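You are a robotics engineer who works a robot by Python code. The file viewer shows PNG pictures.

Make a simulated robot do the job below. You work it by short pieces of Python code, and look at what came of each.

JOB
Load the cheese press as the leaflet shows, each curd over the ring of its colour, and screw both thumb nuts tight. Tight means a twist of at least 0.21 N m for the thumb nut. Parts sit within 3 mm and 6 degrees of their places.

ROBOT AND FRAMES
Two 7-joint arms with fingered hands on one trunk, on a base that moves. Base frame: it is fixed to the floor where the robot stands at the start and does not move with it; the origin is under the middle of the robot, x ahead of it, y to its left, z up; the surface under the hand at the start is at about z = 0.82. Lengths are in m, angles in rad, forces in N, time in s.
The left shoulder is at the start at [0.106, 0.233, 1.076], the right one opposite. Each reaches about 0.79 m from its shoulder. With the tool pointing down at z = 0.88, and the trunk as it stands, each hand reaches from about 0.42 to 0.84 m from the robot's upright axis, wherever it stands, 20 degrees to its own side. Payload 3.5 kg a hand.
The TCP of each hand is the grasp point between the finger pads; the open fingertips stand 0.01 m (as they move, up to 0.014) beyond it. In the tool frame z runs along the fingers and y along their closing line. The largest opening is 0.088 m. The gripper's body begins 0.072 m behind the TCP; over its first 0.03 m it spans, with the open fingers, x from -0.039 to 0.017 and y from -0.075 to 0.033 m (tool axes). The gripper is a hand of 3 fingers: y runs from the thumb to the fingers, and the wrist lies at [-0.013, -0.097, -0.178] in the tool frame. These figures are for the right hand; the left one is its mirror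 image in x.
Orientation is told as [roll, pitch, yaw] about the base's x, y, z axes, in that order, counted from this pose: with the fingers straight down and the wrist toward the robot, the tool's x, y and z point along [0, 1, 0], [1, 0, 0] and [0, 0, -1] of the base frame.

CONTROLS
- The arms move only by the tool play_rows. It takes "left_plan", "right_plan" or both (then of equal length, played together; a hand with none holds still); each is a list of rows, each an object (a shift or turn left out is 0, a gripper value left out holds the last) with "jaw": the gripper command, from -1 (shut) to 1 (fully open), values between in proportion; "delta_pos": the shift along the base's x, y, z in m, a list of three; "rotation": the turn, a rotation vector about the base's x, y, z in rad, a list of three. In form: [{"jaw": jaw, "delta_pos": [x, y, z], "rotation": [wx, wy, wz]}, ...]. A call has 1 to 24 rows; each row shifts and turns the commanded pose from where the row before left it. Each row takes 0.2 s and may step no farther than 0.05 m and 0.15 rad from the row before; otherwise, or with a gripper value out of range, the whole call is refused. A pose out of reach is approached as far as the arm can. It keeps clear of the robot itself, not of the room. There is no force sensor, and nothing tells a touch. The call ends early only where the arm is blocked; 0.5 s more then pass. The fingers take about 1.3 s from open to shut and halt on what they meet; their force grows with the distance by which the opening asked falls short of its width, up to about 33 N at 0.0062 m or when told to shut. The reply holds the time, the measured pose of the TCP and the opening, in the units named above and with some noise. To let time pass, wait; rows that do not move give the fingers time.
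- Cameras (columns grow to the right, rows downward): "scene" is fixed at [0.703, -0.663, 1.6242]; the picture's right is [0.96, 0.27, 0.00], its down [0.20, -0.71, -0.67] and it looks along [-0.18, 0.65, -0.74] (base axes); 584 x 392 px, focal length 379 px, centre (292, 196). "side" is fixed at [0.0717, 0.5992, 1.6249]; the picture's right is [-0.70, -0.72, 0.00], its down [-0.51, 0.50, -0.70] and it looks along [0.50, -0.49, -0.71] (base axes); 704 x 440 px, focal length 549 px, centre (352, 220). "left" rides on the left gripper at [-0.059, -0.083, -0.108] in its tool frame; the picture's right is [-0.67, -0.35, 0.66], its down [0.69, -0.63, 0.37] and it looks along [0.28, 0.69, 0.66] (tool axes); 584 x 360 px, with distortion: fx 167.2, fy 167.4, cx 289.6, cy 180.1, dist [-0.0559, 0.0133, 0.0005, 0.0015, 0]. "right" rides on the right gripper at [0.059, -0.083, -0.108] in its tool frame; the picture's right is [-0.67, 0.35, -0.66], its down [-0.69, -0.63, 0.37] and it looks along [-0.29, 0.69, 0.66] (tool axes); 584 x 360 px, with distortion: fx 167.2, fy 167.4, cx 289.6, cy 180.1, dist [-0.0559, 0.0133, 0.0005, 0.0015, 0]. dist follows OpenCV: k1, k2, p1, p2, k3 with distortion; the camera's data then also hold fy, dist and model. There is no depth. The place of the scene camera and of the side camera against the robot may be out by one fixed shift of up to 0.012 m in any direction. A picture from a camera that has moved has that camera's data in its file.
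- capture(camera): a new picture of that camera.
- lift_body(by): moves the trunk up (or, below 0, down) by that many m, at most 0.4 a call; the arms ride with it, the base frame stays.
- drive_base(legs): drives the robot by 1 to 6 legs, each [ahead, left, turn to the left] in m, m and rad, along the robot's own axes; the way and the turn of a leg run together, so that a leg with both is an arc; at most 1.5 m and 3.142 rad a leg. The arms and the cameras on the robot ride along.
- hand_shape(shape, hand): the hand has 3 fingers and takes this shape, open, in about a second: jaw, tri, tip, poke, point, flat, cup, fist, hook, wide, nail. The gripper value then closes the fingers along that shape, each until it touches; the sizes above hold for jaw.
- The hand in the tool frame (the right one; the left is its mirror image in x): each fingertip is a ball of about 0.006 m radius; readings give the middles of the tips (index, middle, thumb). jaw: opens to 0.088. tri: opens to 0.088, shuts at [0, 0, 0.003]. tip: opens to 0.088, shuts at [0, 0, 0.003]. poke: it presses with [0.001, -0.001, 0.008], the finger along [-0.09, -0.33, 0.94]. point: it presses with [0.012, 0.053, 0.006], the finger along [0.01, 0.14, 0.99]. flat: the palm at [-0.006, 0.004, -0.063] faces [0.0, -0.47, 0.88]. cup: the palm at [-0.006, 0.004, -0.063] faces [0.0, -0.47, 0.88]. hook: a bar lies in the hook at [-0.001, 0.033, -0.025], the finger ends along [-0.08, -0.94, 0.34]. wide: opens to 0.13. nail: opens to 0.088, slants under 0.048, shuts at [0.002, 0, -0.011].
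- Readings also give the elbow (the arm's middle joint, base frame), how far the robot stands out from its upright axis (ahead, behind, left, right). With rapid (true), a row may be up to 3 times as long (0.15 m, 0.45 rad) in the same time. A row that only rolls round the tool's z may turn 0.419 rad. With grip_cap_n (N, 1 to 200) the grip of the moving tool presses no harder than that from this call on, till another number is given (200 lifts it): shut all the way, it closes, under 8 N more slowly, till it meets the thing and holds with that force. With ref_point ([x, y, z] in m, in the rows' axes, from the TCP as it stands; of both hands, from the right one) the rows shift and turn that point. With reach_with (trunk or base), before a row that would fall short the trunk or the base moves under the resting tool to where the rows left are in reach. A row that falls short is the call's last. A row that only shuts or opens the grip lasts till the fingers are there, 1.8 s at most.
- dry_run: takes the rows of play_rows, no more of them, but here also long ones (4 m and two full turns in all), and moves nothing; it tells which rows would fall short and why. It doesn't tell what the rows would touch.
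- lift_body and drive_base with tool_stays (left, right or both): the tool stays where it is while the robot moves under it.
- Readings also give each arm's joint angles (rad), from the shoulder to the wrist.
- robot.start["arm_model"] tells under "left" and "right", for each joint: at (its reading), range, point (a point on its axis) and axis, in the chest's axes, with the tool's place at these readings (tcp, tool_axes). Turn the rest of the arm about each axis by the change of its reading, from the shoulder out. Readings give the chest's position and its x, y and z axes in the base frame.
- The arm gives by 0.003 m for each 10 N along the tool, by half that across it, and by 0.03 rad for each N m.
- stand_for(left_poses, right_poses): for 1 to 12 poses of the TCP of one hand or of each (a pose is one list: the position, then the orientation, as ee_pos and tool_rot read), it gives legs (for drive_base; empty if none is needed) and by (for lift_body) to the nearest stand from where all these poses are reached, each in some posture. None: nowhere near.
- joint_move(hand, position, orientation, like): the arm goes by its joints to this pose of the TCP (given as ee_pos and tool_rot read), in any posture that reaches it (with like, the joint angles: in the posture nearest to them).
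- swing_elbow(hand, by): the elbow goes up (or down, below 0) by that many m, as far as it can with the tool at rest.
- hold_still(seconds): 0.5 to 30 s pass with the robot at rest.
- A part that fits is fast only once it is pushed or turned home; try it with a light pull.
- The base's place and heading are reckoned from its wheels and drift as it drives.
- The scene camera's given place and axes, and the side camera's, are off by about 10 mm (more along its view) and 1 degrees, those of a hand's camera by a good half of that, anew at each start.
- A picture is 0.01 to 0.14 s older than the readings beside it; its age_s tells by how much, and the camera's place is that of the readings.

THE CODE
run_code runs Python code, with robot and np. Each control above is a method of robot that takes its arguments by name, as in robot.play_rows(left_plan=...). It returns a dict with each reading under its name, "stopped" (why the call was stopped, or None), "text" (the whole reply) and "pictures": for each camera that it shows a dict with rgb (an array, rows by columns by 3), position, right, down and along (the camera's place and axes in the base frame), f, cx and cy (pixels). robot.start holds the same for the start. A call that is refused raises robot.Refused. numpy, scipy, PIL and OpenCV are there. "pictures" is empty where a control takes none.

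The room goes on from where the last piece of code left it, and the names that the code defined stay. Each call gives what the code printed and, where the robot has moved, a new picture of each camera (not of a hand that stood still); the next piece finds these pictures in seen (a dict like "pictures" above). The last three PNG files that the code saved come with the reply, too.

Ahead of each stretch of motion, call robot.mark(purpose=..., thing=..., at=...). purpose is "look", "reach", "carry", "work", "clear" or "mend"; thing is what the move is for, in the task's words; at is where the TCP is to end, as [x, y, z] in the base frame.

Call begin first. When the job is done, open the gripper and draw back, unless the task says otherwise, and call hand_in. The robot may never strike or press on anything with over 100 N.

Request:
begin()

```text
The code runs in /workdir/runs/start0.
time_s: 0.0
left_ee_pos: [0.5062, 0.2585, 1.1348]
left_tool_rot: [0.0, 0.002, 0.002]
left_finger_gap: 0.0877
left_shape: jaw
left_fingertips: [[-0.0052, 0.0492, 0.0018], [0.0092, 0.0496, 0.0022], [-0.0004, -0.0502, 0.0011]]
left_joint angles: [1.796, 1.463, -0.771, 1.923, 2.234, -2.079, 1.6]
left_elbow: [0.2635, 0.4742, 1.1675]
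right_ee_pos: [0.5174, -0.224, 1.1304]
right_tool_rot: [0.0, 0.001, 0.001]
right_finger_gap: 0.0878
right_shape: jaw
right_fingertips: [[0.0051, 0.0495, 0.0022], [-0.0093, 0.0493, 0.0028], [-0.0003, -0.0502, 0.0017]]
right_joint angles: [2.066, 1.431, -1.129, 1.908, -2.185, 1.892, -2.775]
right_elbow: [0.2653, -0.456, 1.2033]
trunk travel left (down, up): [-0.15, 0.305]
robot x, y, heading: [-0.002, 0.0015, -0.003]
stands out: [0.583, 0.234, 0.544, 0.521]
chest position: [0.0463, -0.0003, 1.0662]
chest axes: [[0.9694, 0.0, -0.2454], [0.0, 1.0, -0.0001], [0.2454, 0.0001, 0.9694]]
at 0 s; pictures: scene, right, left, side
```

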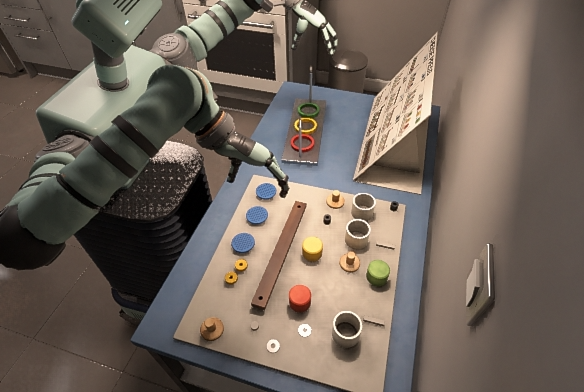

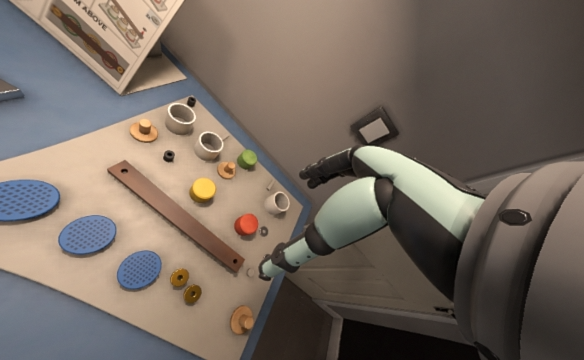

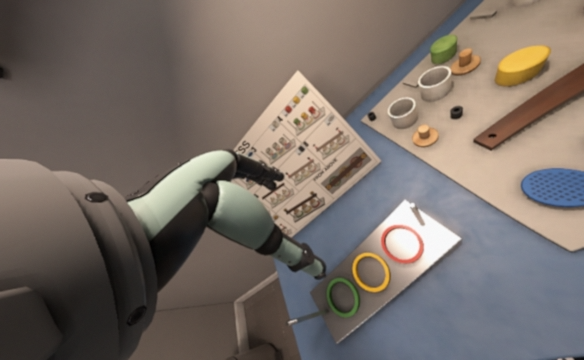

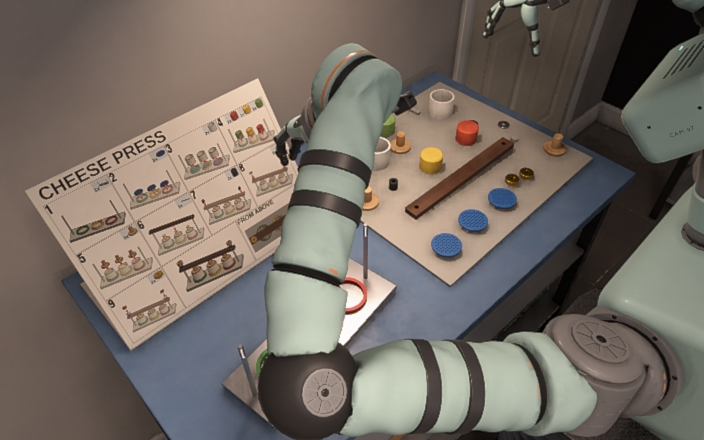

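```python
from PIL import Image
import cv2, json
S=robot.start
print(S.keys())
for k,p in S['pictures'].items():
    print(k,{a:(b if a!='rgb' else b.shape) for a,b in p.items()})
print(S['arm_model'])
def crop(p,box,s,name):
    im=Image.fromarray(p['rgb'] if isinstance(p,dict) else p).crop(box)
    im=im.resize((int(im.width*s),int(im.height*s)),Image.LANCZOS); im.save(name)
crop(S['pictures']['side'],(20,70,310,360),4,'a.png')
crop(S['pictures']['left'],(225,60,395,260),6,'b.png')
crop(S['pictures']['scene'],(160,160,430,392),4.5,'c.png')
```

```text
dict_keys(['stopped', 'text', 'time_s', 'left_ee_pos', 'left_tool_rot', 'left_finger_gap', 'left_shape', 'left_fingertips', 'left_joint angles', 'left_elbow', 'right_ee_pos', 'right_tool_rot', 'right_finger_gap', 'right_shape', 'right_fingertips', 'right_joint angles', 'right_elbow', 'trunk travel left (down, up)', 'robot x, y, heading', 'stands out', 'chest position', 'chest axes', 'pictures', 'arm_model'])
scene {'position': array([ 0.703 , -0.663 ,  1.6242]), 'right': array([0.9618, 0.2736, 0.    ]), 'down': array([ 0.2022, -0.7106, -0.6739]), 'along': array([-0.1844,  0.6482, -0.7388]), 'f': 379.3, 'cx': 292.0, 'cy': 196.0, 'age_s': 0.1, 'rgb': (392, 584, 3)}
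right {'position': array([ 0.4362, -0.1659,  1.2389]), 'right': array([ 0.3503, -0.6696,  0.655 ]), 'down': array([-0.6294, -0.6862, -0.3648]), 'along': array([ 0.6936, -0.2844, -0.6618]), 'f': 167.2, 'cx': 289.6, 'cy': 180.1, 'fy': 167.4, 'dist': array([-0.0559,  0.0133,  0.0005,  0.0015,  0.    ]), 'model': 'radial', 'age_s': 0.078, 'rgb': (360, 584, 3)}
left {'position': array([0.4232, 0.2006, 1.2429]), 'right': array([-0.3485, -0.6712, -0.6543]), 'down': array([-0.631 ,  0.6842, -0.3657]), 'along': array([ 0.6931,  0.2854, -0.6619]), 'f': 167.2, 'cx': 289.6, 'cy': 180.1, 'fy': 167.4, 'dist': array([-0.0559,  0.0133,  0.0005,  0.0015,  0.    ]), 'model': 'radial', 'age_s': 0.09, 'rgb': (360, 584, 3)}
side {'position': array([0.0717, 0.5992, 1.6249]), 'right': array([-0.6965, -0.7175,  0.    ]), 'down': array([-0.5116,  0.4966, -0.7012]), 'along': array([ 0.5031, -0.4884, -0.713 ]), 'f': 548.7, 'cx': 352.0, 'cy': 220.0, 'age_s': 0.085, 'rgb': (440, 704, 3)}
{'left': {'at': [1.79542, 1.46293, -0.77074, 1.92283, 2.23367, -2.07834, 1.60012], 'range': [[-1.15192, 2.96706], [-0.40143, 2.56563], [-2.56563, 2.56563], [0.03491, 2.51327], [-2.86234, 2.86234], [-2.86234, 2.86234], [-3.00197, 3.00197]], 'point': [[0.0358, 0.1729, 0.0005], [0.0551, 0.2331, 0.0238], [0.0899, 0.3099, 0.0561], [0.1844, 0.4745, 0.1523], [0.2269, 0.4216, 0.2202], [0.2852, 0.271, 0.3284], [0.3281, 0.271, 0.294]], 'axis': [[0.0011, -0.9553, -0.2956], [-0.2263, -0.2882, 0.9305], [-0.3852, -0.8509, -0.3572], [0.7995, -0.1144, -0.5897], [-0.2998, 0.7747, -0.5567], [-0.9313, 0.0239, -0.3636], [-0.7809, -0.0009, 0.6246]], 'slides': [False, False, False, False, False, False, False], 'tcp': [0.4231, 0.2584, 0.1801], 'tool_axes': [[-0.0015, 1.0, -0.0004], [0.9688, 0.0015, 0.2478], [0.2478, 0.0, -0.9688]]}, 'right':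 {'at': [2.06577, 1.43065, -1.1294, 1.90817, -2.18498, 1.89141, -2.77438], 'range': [[-1.15192, 2.96706], [-0.40143, 2.56563], [-2.56563, 2.56563], [0.03491, 2.51327], [-2.86234, 2.86234], [-2.86234, 2.86234], [-3.00197, 3.00197]], 'point': [[0.0358, -0.1731, 0.0005], [0.0532, -0.2319, 0.0286], [0.0869, -0.3045, 0.0703], [0.1804, -0.457, 0.1856], [0.2287, -0.3976, 0.2435], [0.299, -0.2369, 0.3272], [0.342, -0.2369, 0.2928]], 'axis': [[-0.0011, -0.9554, 0.2954], [0.4782, -0.2599, -0.8389], [0.3732, -0.8045, 0.462], [-0.772, 0.0069, 0.6356], [0.362, 0.8267, 0.4307], [0.1965, 0.8082, -0.5552], [0.7811, 0.0, -0.6244]], 'slides': [False, False, False, False, False, False, False], 'tcp': [0.437, -0.2242, 0.1789], 'tool_axes': [[0.0, 1.0, 0.0], [0.9688, 0.0001, 0.248], [0.248, 0.0, -0.9688]]}}
at 0 s; pictures: a.png, b.png, c.png
```

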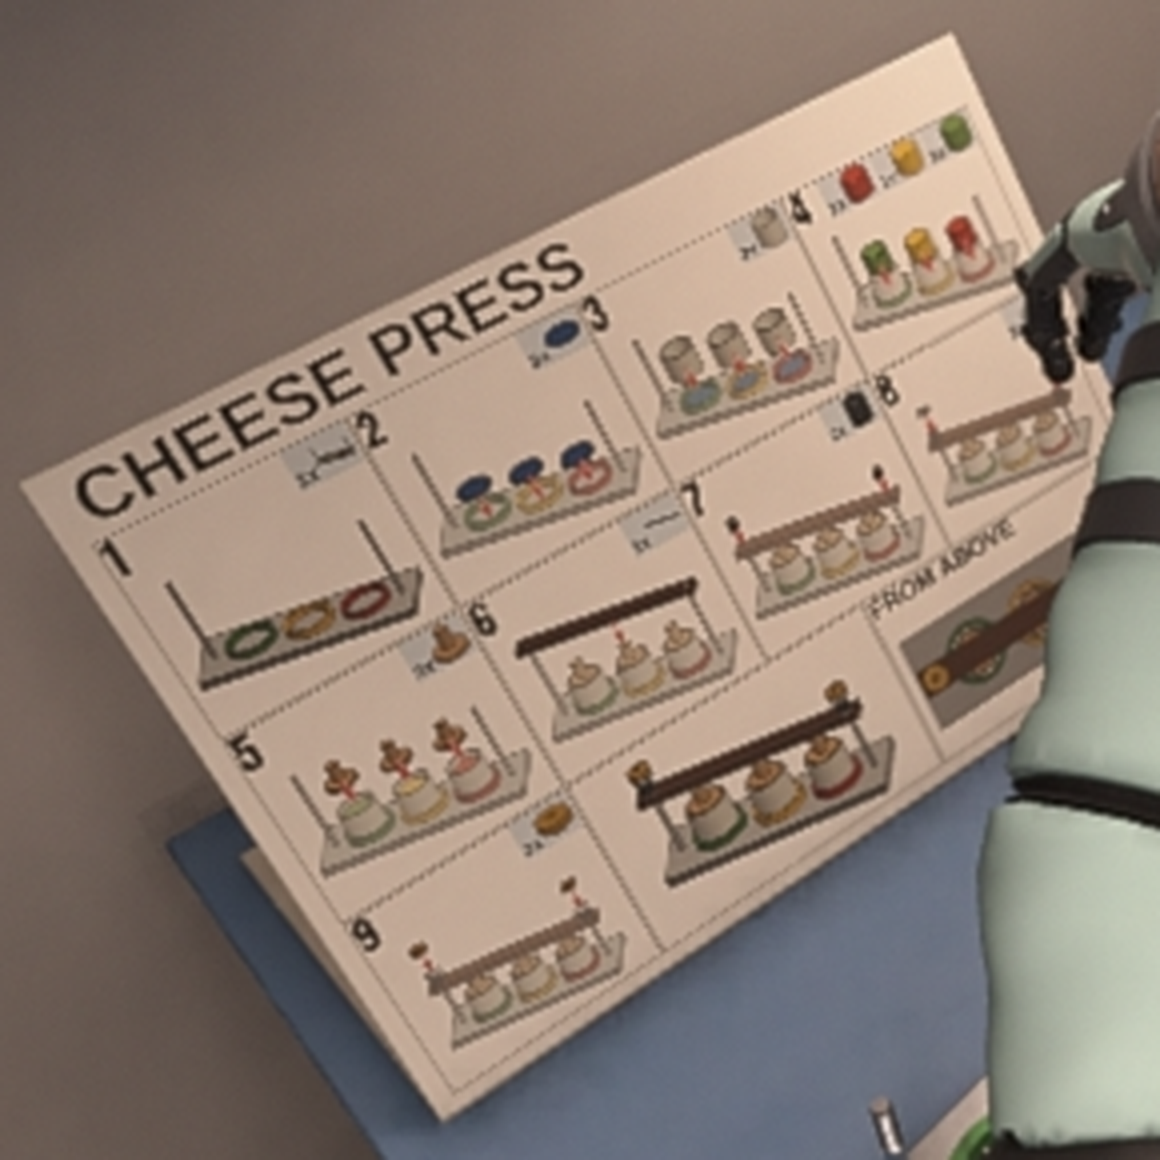

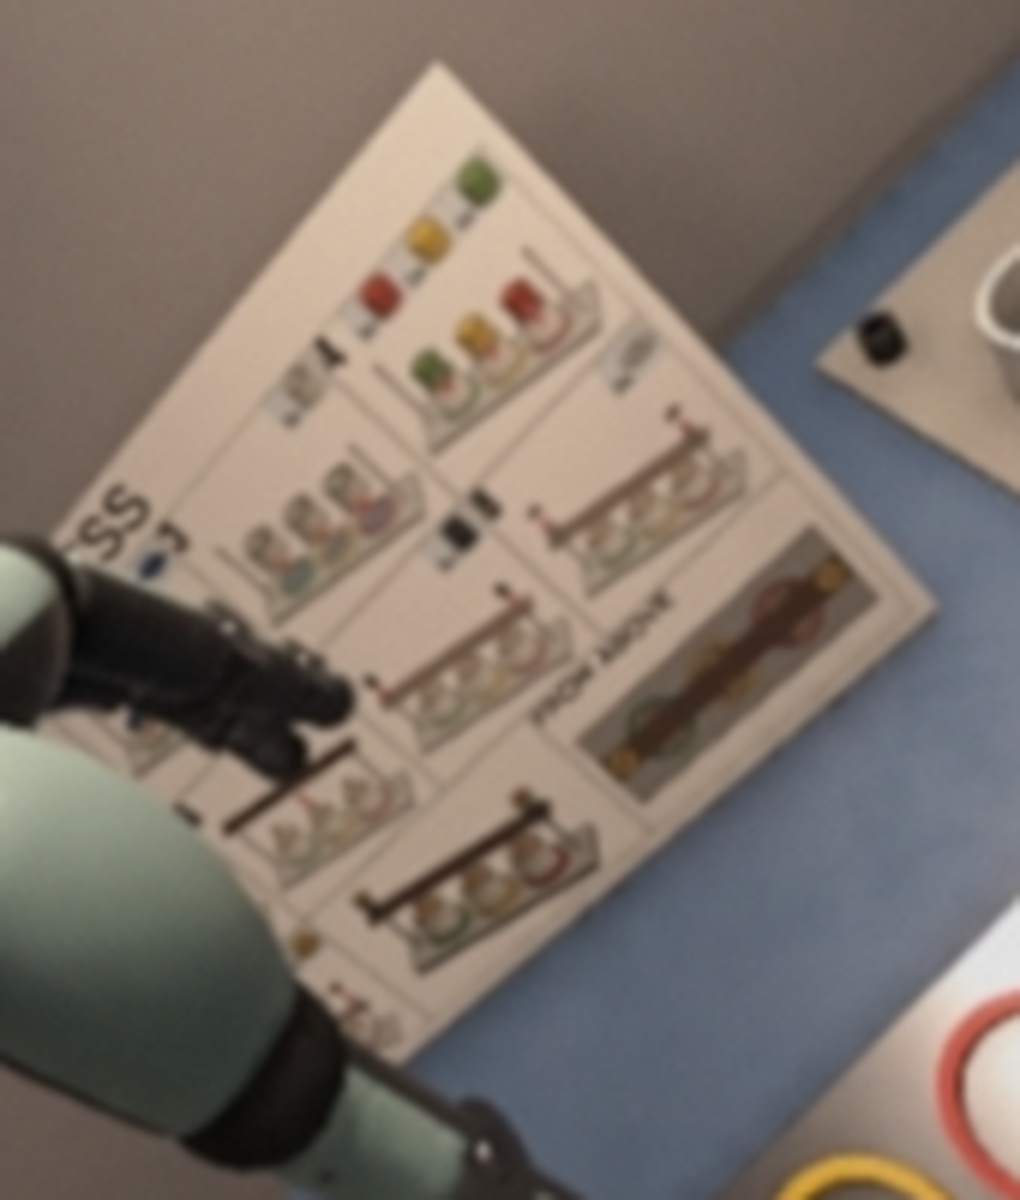

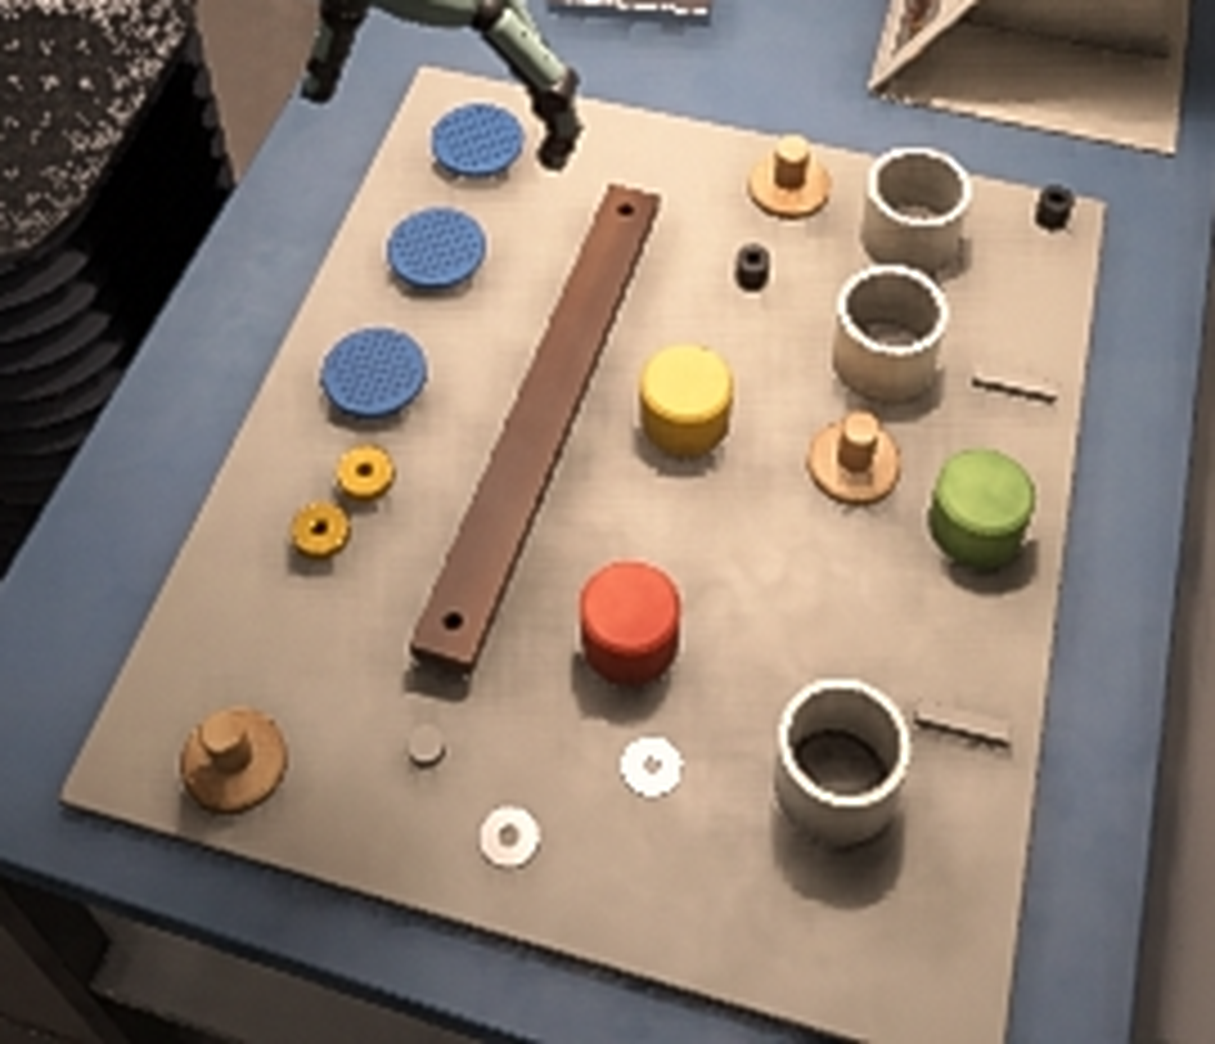

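```python
def avgcap(cam,n=6):
    ps=[robot.capture(camera=cam)['pictures'][cam] for i in range(n)]
    p=dict(ps[-1]); p['rgb']=np.mean([q['rgb'].astype(float) for q in ps],0).round().astype(np.uint8)
    for k in ['position','right','down','along']:
        p[k]=np.mean([q[k] for q in ps],0)
    return p
P0={c:avgcap(c,8) for c in ['scene','side','left','right']}
crop(P0['side'],(330,70,620,300),4.5,'a.png')
crop(P0['right'],(0,70,320,360),4,'b.png')
crop(P0['scene'],(260,50,350,180),9,'c.png')
r=robot.capture(camera='scene'); print(r['text'])
```

```text
taken
at 0 s; pictures: a.png, b.png, c.png
```

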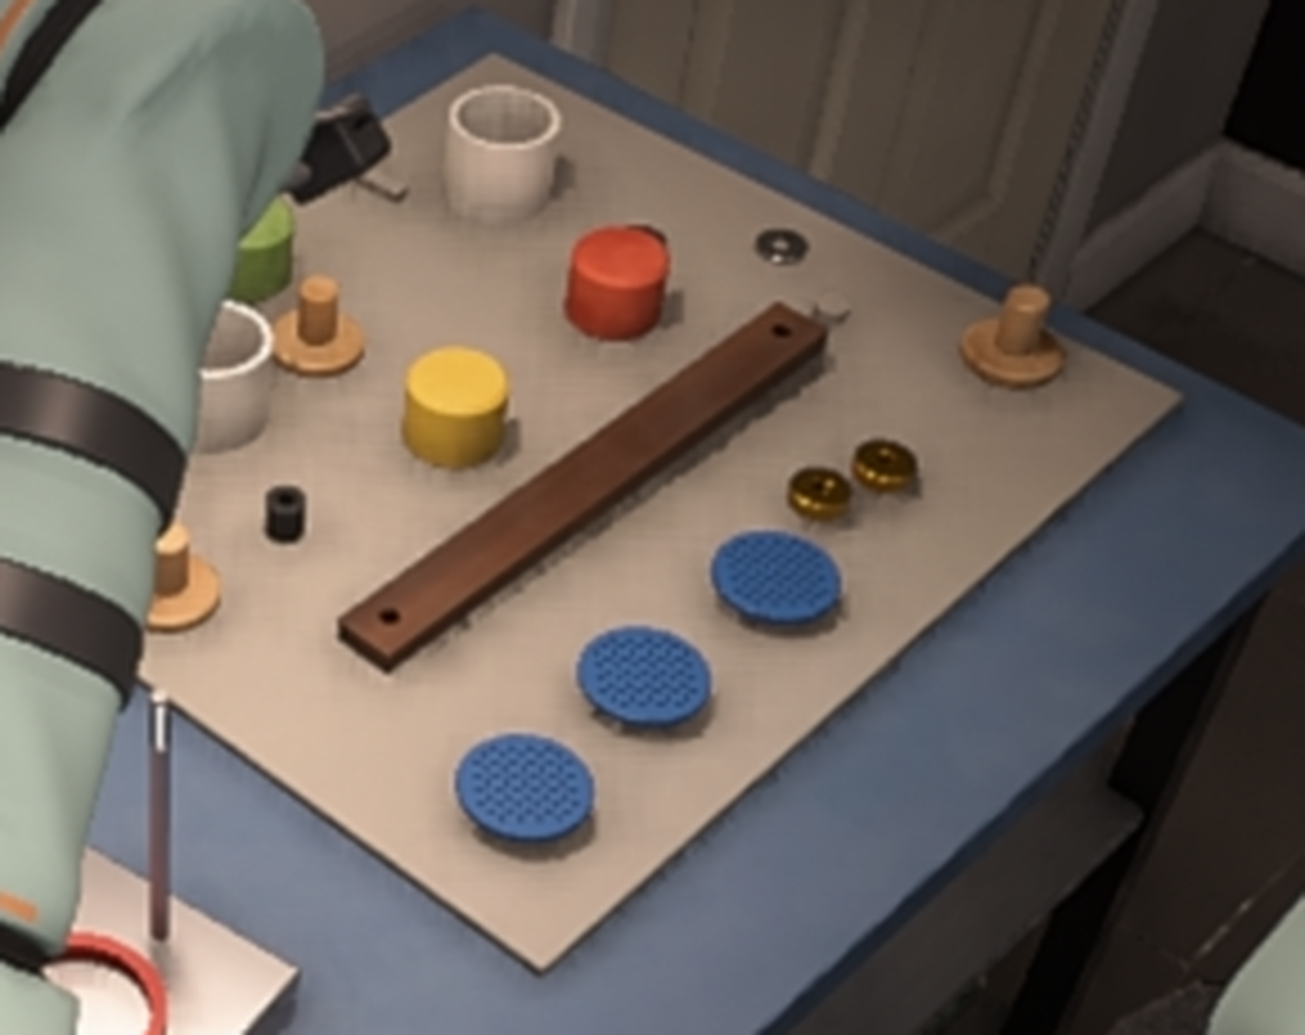

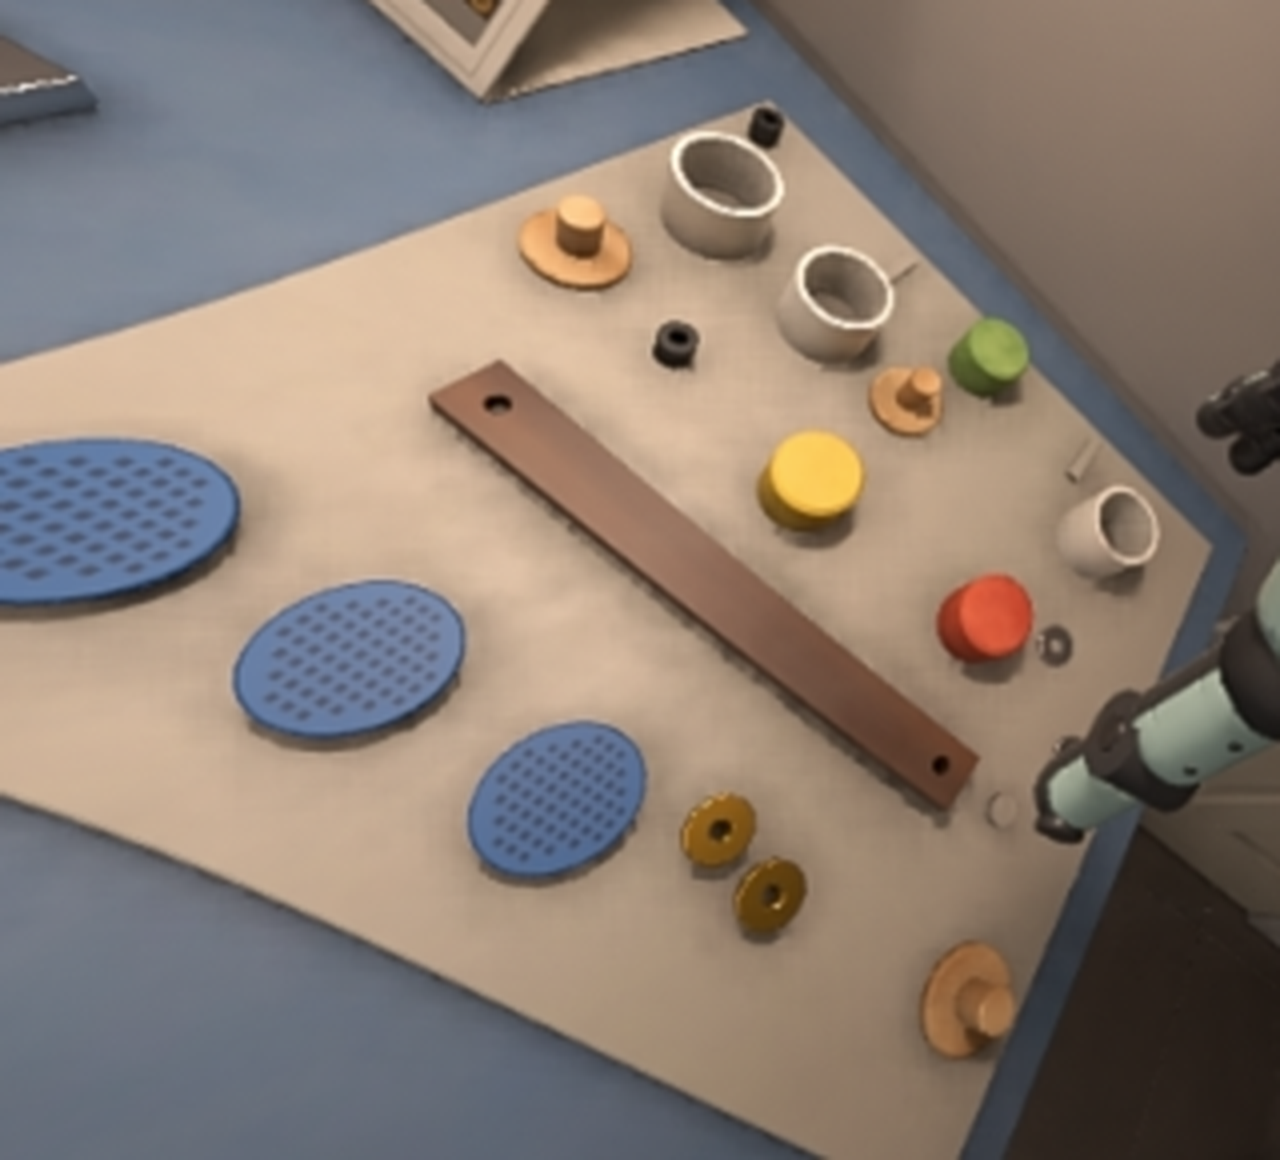

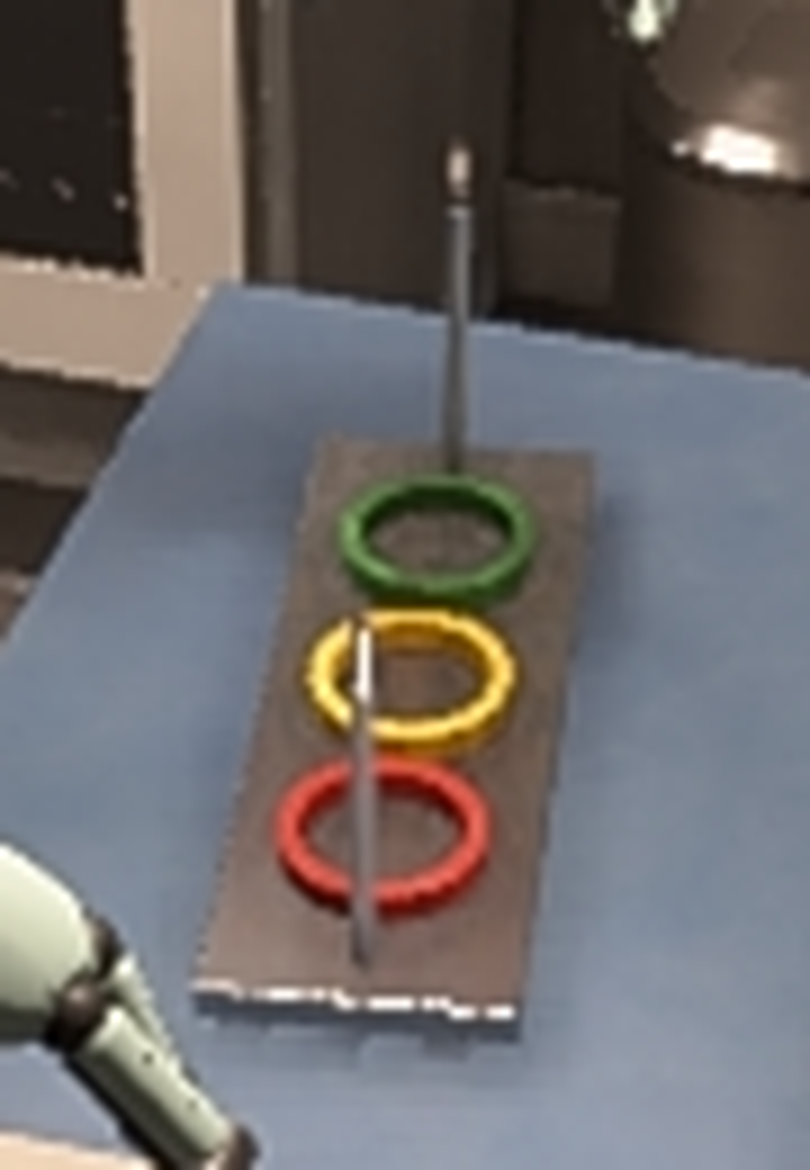

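```python
from scipy.spatial.transform import Rotation as Rot
from scipy.optimize import least_squares
np.set_printoptions(precision=4,suppress=True,linewidth=160)
def camR(p):
    R=np.array([p['right'],p['down'],p['along']],float).T
    u,s,vt=np.linalg.svd(R); return u@vt
def proj(p,X):
    X=np.atleast_2d(np.asarray(X,float)); R=p['R'] if 'R' in p else camR(p)
    c=(X-p['position'])@R
    x=c[:,0]/c[:,2]; y=c[:,1]/c[:,2]
    if 'dist' in p:
        k1,k2,p1,p2,k3=p['dist']; r2=x*x+y*y; f=1+k1*r2+k2*r2*r2+k3*r2**3
        x,y=x*f+2*p1*x*y+p2*(r2+2*x*x), y*f+p1*(r2+2*y*y)+2*p2*x*y
    return np.stack([p['f']*x+p['cx'],p.get('fy',p['f'])*y+p['cy']],1)
def ray(p,uv):
    uv=np.atleast_2d(np.asarray(uv,float)); R=p['R'] if 'R' in p else camR(p)
    xd=(uv[:,0]-p['cx'])/p['f']; yd=(uv[:,1]-p['cy'])/p.get('fy',p['f'])
    x,y=xd.copy(),yd.copy()
    if 'dist' in p:
        k1,k2,p1,p2,k3=p['dist']
        for i in range(40):
            r2=x*x+y*y; f=1+k1*r2+k2*r2*r2+k3*r2**3
            x,y=(xd-(2*p1*x*y+p2*(r2+2*x*x)))/f,(yd-(p1*(r2+2*y*y)+2*p2*x*y))/f
    d=np.stack([x,y,np.ones_like(x)],1)@R.T
    return d/np.linalg.norm(d,axis=1)[:,None]
def onz(p,uv,z):
    d=ray(p,uv); t=(z-p['position'][2])/d[:,2]
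    return p['position']+d*t[:,None]
def tri(obs):
    A=np.zeros((3,3)); b=np.zeros(3)
    for p,uv in obs:
        d=ray(p,uv)[0]; M=np.eye(3)-np.outer(d,d); A+=M; b+=M@p['position']
    X=np.linalg.solve(A,b)
    return X,[ (proj(p,X)[0]-uv).round(1) for p,uv in obs]
crop(P0['left'],(280,170,480,360),6,'a.png')
crop(P0['left'],(350,0,584,260),5,'b.png')
crop(P0['scene'],(160,160,430,392),4.5,'c.png')
def sc(x,y): return np.array([160+x/4.5,160+y/4.5])
def sd(x,y): return np.array([330+x/4.5,70+y/4.5])
def rt(x,y): return np.array([0+x/4,70+y/4])
O={'mat1':(sc(477,138),sd(524,786),None),
'mat2':(sc(436,246),sd(644,675),rt(350,657)),
'mat3':(sc(373,370),sd(776,576),rt(557,797)),
'nut1':(sc(365,469),sd(821,485),rt(720,830)),
'nut2':(sc(320,527),sd(885,459),rt(772,895)),
'hole1':(sc(625,210),sd(388,615),rt(497,403)),
'hole2':(sc(453,621),sd(781,330),rt(940,764)),
'yel':(sc(687,382),sd(457,381),rt(816,474)),
'red':(sc(631,604),sd(619,258),rt(996,614)),
'grn':(sc(984,490),None,rt(995,351)),
'm3':(sc(843,741),sd(504,117),rt(1127,528)),
'm2':(sc(892,309),None,rt(844,288)),
'm1':(sc(918,187),None,rt(727,173)),
'f1':(sc(792,150),None,rt(580,213)),
'f2':(sc(861,427),sd(318,291),rt(925,382)),
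'f3':(sc(224,738),sd(1027,298),rt(994,1012)),
'sp1':(sc(753,257),sd(286,497),rt(678,337)),
'sp2':(sc(1056,197),None,rt(768,119)),
'w1':(sc(652,766),None,rt(1054,645)),
'w2':(sc(509,836),sd(781,245),None),
'c1':(sc(420,67),sd(541,968),None),
'c2':(sc(63,797),sd(1183,399),None),
'c3':(sc(1105,204),None,rt(770,98)),
}
for k,v in O.items():
    obs=[(P0[c],uv) for c,uv in zip(['scene','side','right'],v) if uv is not None]
    print(k,*tri(obs))
```

```text
mat1 [ 0.4393 -0.0002  0.8675] [array([-0.4,  0.1]), array([-0.6, -0.2])]
mat2 [ 0.4432 -0.0874  0.8675] [array([-0.7,  0.1]), array([-0.3,  0. ]), array([ 0.7, -0.8])]
mat3 [ 0.4392 -0.1768  0.8684] [array([-0.5, -0.8]), array([-0.9,  0.7]), array([2. , 0.3])]
nut1 [ 0.4581 -0.2371  0.8718] [array([-0.6, -1.2]), array([-1.1,  1.3]), array([2.8, 0.4])]
nut2 [ 0.4482 -0.2739  0.8707] [array([-0.5, -1.4]), array([-1.4,  1.7]), array([3.2, 0.8])]
hole1 [ 0.5415 -0.0358  0.8695] [array([-0.7,  0.9]), array([0.7, 0.2]), array([-0.1, -2.4])]
hole2 [ 0.5309 -0.3081  0.8795] [array([-0.6, -1.7]), array([-0.8,  2.6]), array([ 3.6, -0.1])]
yel [ 0.6061 -0.1562  0.8916] [array([-1.2, -0.2]), array([0.7, 1.8]), array([ 2.4, -2.1])]
red [ 0.6111 -0.2842  0.8921] [array([-1. , -1.1]), array([0. , 2.8]), array([ 3.2, -1.2])]
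grn [ 0.7635 -0.1754  0.879 ] [array([-1.7,  1.6]), array([ 0.1, -1.9])]
m3 [ 0.7195 -0.328   0.9009] [array([-0.9, -0.6]), array([0.7, 3.6]), array([ 3. , -1.7])]
m2 [ 0.7013 -0.0864  0.8935] [array([-1.4,  1.5]), array([ 0. , -2.1])]
m1 [0.7018 0.001  0.8957] [array([-1.3,  1.8]), array([-0.2, -2.7])]
f1 [0.6265 0.0151 0.8901] [array([-1.4,  1.7]), array([-0.3, -3. ])]
f2 [ 0.698  -0.1605  0.8916] [array([-1.4,  0.4]), array([0.8, 2. ]), array([ 2. , -2.3])]
f3 [ 0.4535 -0.3944  0.8918] [array([-0.7, -2.3]), array([-1.8,  3.9]), array([5.5, 0.4])]
sp1 [ 0.6203 -0.0549  0.8751] [array([-1.1,  0.9]), array([0.8, 0.8]), array([ 0.8, -2.7])]
sp2 [0.78   0.0371 0.8683] [array([-1.7,  2.7]), array([-0.3, -3.4])]
w1 [ 0.6377 -0.3403  0.8449] [array([-0.8,  0.3]), array([ 0. , -0.7])]
w2 [ 0.5871 -0.3957  0.8643] [array([-0.4,  0.1]), array([-0.3, -0.1])]
c1 [0.3799 0.0602 0.855 ] [array([-0.4,  0.1]), array([-0.6, -0.2])]
c2 [ 0.3826 -0.4338  0.8591] [array([-2.5,  0.2]), array([-2.4, -0.1])]
c3 [0.8114 0.0587 0.8494] [array([-1.4,  2.3]), array([-0.3, -2.8])]
at 0 s; pictures: a.png, b.png, c.png
```

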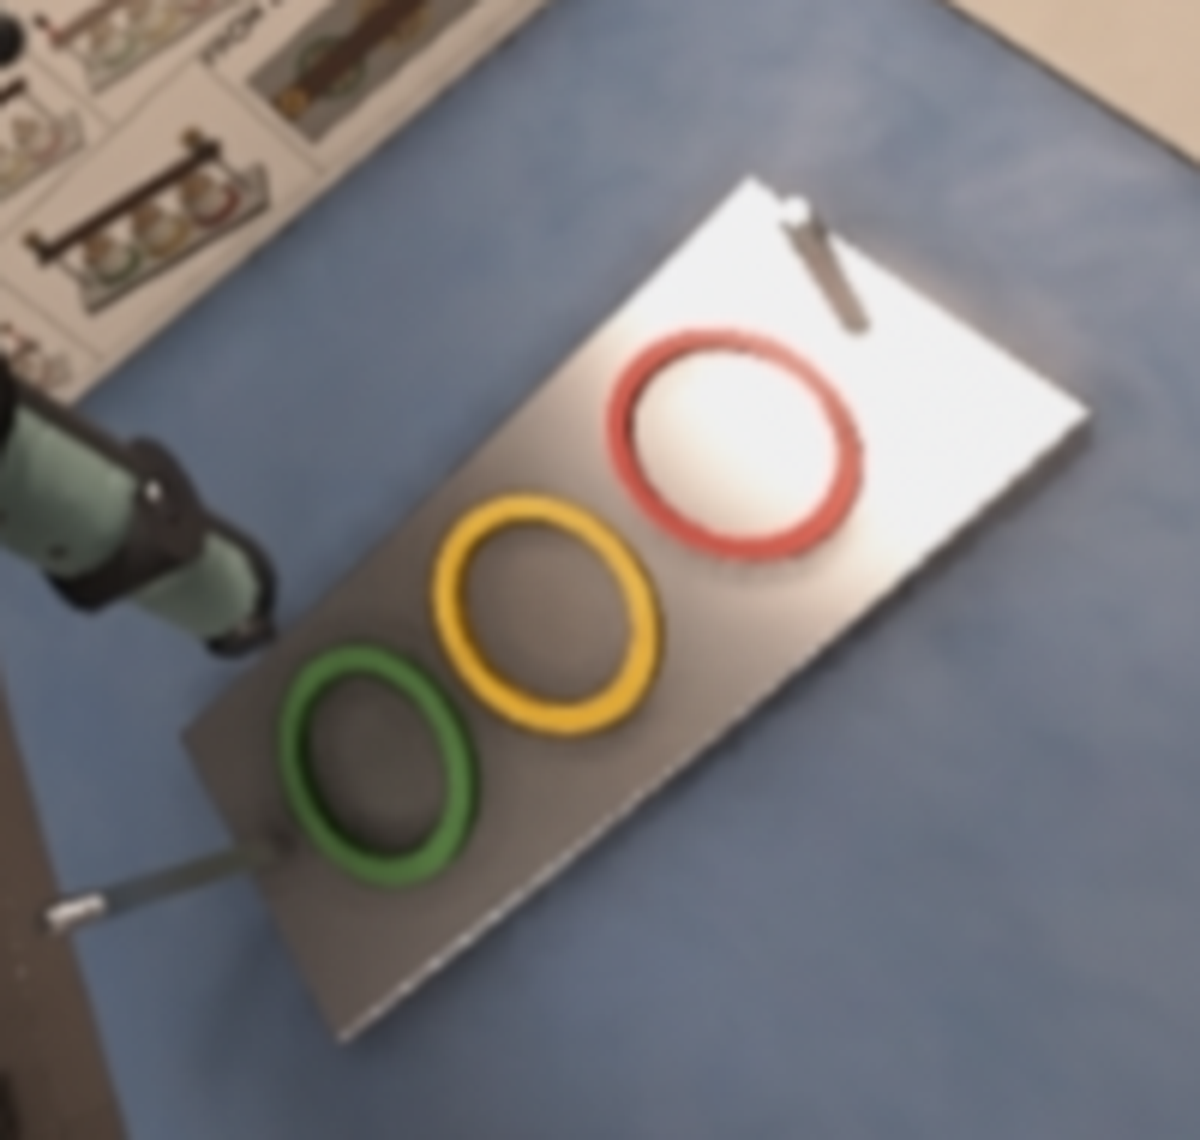

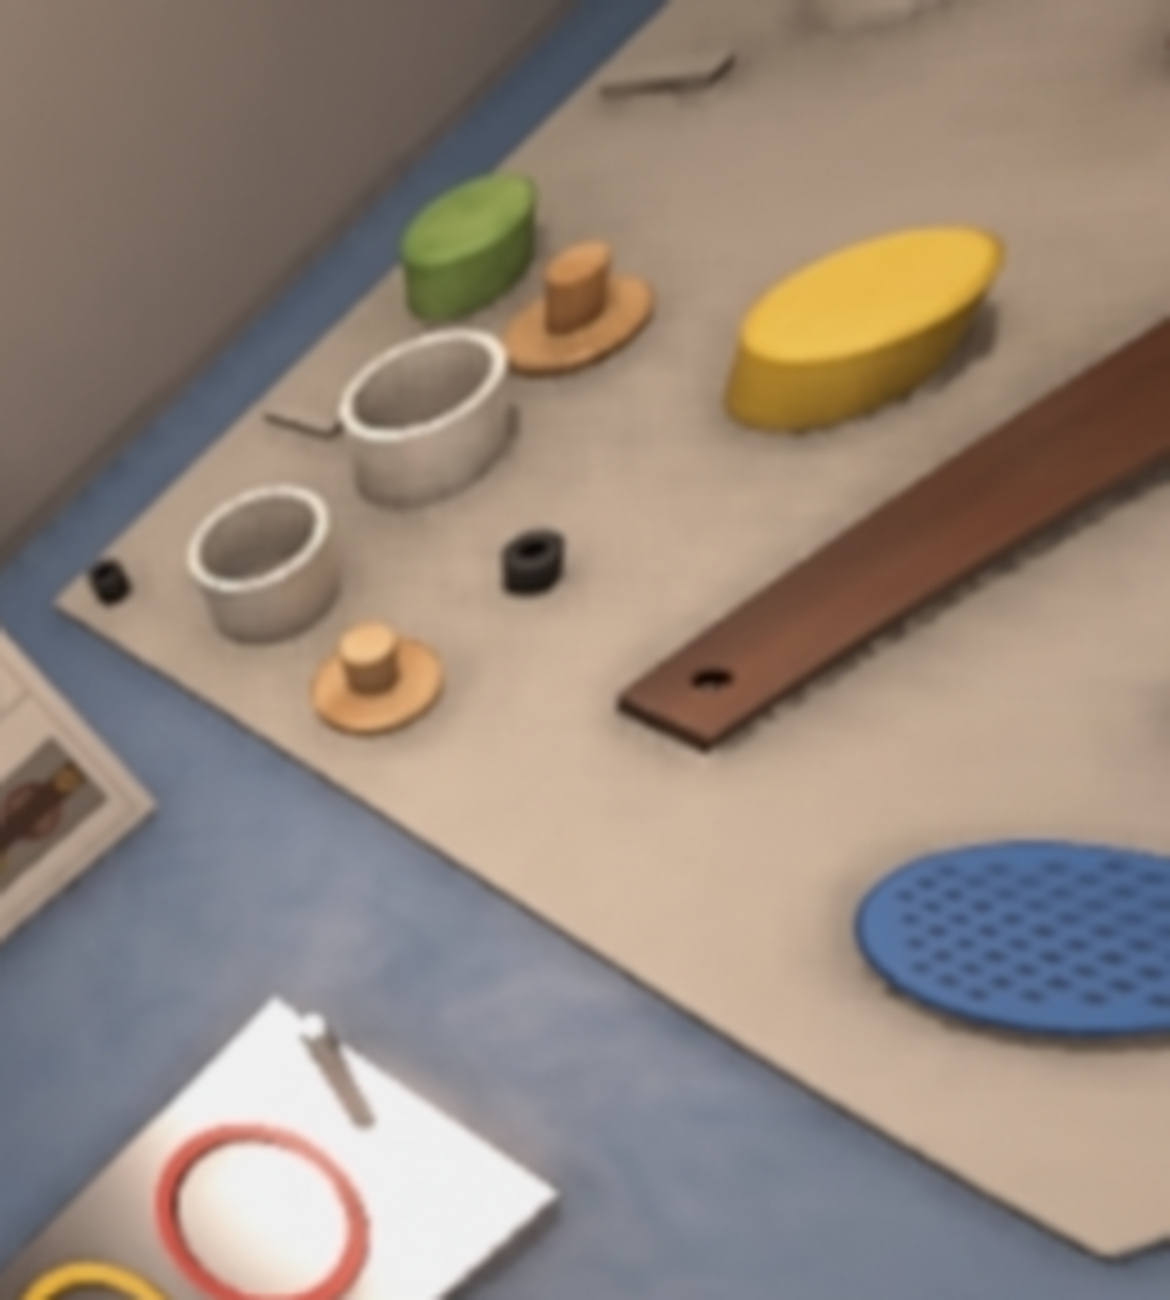

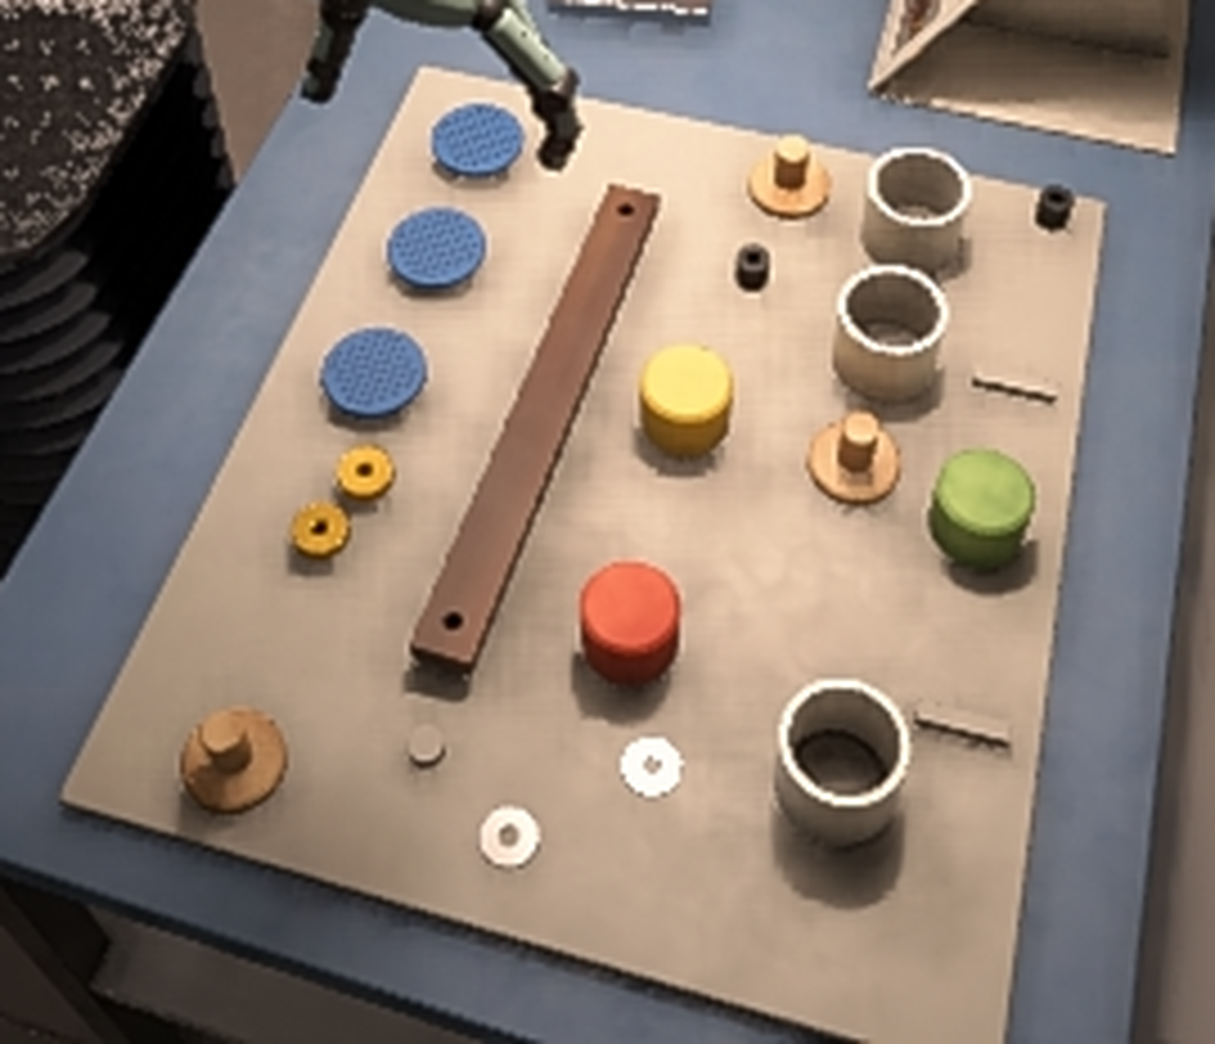

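```python
for i in range(4):
    r=robot.capture(camera='right'); p=r['pictures']['right']; print(list(r.keys()),p['position'],p['right'],p['along'],p['age_s'])
print(np.std(robot.capture(camera='right')['pictures']['right']['rgb'].astype(float)-p['rgb']))
def lf(x,y): return np.array([280+x/6,170+y/6])
def lf2(x,y): return np.array([350+x/5,0+y/5])
def sc2(x,y): return np.array([260+x/9,50+y/9])
O2={'rodA_top':(sc2(364,625),sd(160,697),lf(795,208)),
'rodA_bot':(sc2(363,962),sd(159,935),lf(857,325)),
'rodB_top':(sc2(459,145),None,lf(50,917)),
'rodB_bot':(sc2(453,470),None,lf(270,848)),
'rg':(sc2(437,532),None,lf(378,768)),
'ry':(sc2(411,672),None,lf(546,613)),
'rr':(sc2(383,828),None,lf(733,443)),
'b1':(sc2(197,987),sd(298,971),lf(1090,410)),
'b2':(sc2(520,1010),None,lf(750,176)),
'b3':(sc2(597,455),None,lf(182,738)),
'b4':(sc2(322,437),None,lf(342,1042)),
'c1':(sc(420,67),sd(541,968),lf2(1110,1257)),
'hole1':(sc(625,210),sd(388,615),lf2(712,679)),
}
for k,v in O2.items():
    obs=[(P0[c],uv) for c,uv in zip(['scene','side','left'],v) if uv is not None]
    print(k,*tri(obs))
import inspect
print([m for m in dir(robot) if not m.startswith('_')])
```

```text
['stopped', 'text', 'taken', 'pictures'] [ 0.4362 -0.1659  1.2389] [ 0.3503 -0.6696  0.655 ] [ 0.6936 -0.2844 -0.6618] 0.078
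['stopped', 'text', 'taken', 'pictures'] [ 0.4362 -0.1659  1.2389] [ 0.3503 -0.6696  0.655 ] [ 0.6936 -0.2844 -0.6618] 0.078
['stopped', 'text', 'taken', 'pictures'] [ 0.4362 -0.1659  1.2389] [ 0.3503 -0.6696  0.655 ] [ 0.6936 -0.2844 -0.6618] 0.078
['stopped', 'text', 'taken', 'pictures'] [ 0.4362 -0.1659  1.2389] [ 0.3503 -0.6696  0.655 ] [ 0.6936 -0.2844 -0.6618] 0.078
3.1461324055732938
rodA_top [0.4902 0.1697 0.9986] [array([ 0. , -1.1]), array([-3. ,  2.5]), array([ 5.4, -3.3])]
rodA_bot [0.4913 0.1685 0.863 ] [array([-0.4, -1. ]), array([-3.8,  2.3]), array([ 4.6, -2.6])]
rodB_top [0.4574 0.4065 1.0213] [array([-0.9,  0.7]), array([-2.2, -1.4])]
rodB_bot [0.4582 0.4305 0.8772] [array([ 0.2, -0.1]), array([0.3, 0.2])]
rg [0.4628 0.3778 0.8841] [array([-0.4,  0.2]), array([-0.7, -0.6])]
ry [0.4735 0.3039 0.8766] [array([-0.1,  0. ]), array([-0.1, -0.1])]
rr [0.4841 0.227  0.8685] [array([ 0.1, -0. ]), array([0.2, 0.1])]
b1 [0.4426 0.1429 0.8618] [array([ 0.1, -1. ]), array([-4.5,  2.5]), array([ 7.9, -2.1])]
b2 [0.5475 0.1647 0.8546] [array([-0.,  0.]), array([-0.1, -0. ])]
b3 [0.5055 0.4514 0.8762] [array([-1.1,  0.6]), array([-1.7, -1.1])]
b4 [0.4063 0.4311 0.8821] [array([ 0.3, -0.1]), array([0.5, 0.5])]
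c1 [0.3803 0.07   0.8502] [array([ 1., -1.]), array([-4.6,  4.5]), array([23.8, -1.9])]
hole1 [ 0.5409 -0.0233  0.8632] [array([ 0.3, -1.1]), array([-3.5,  5.7]), array([ 7.9, -7.7])]
['Refused', 'start']
at 0 s; pictures: none, as the robot has not moved
```

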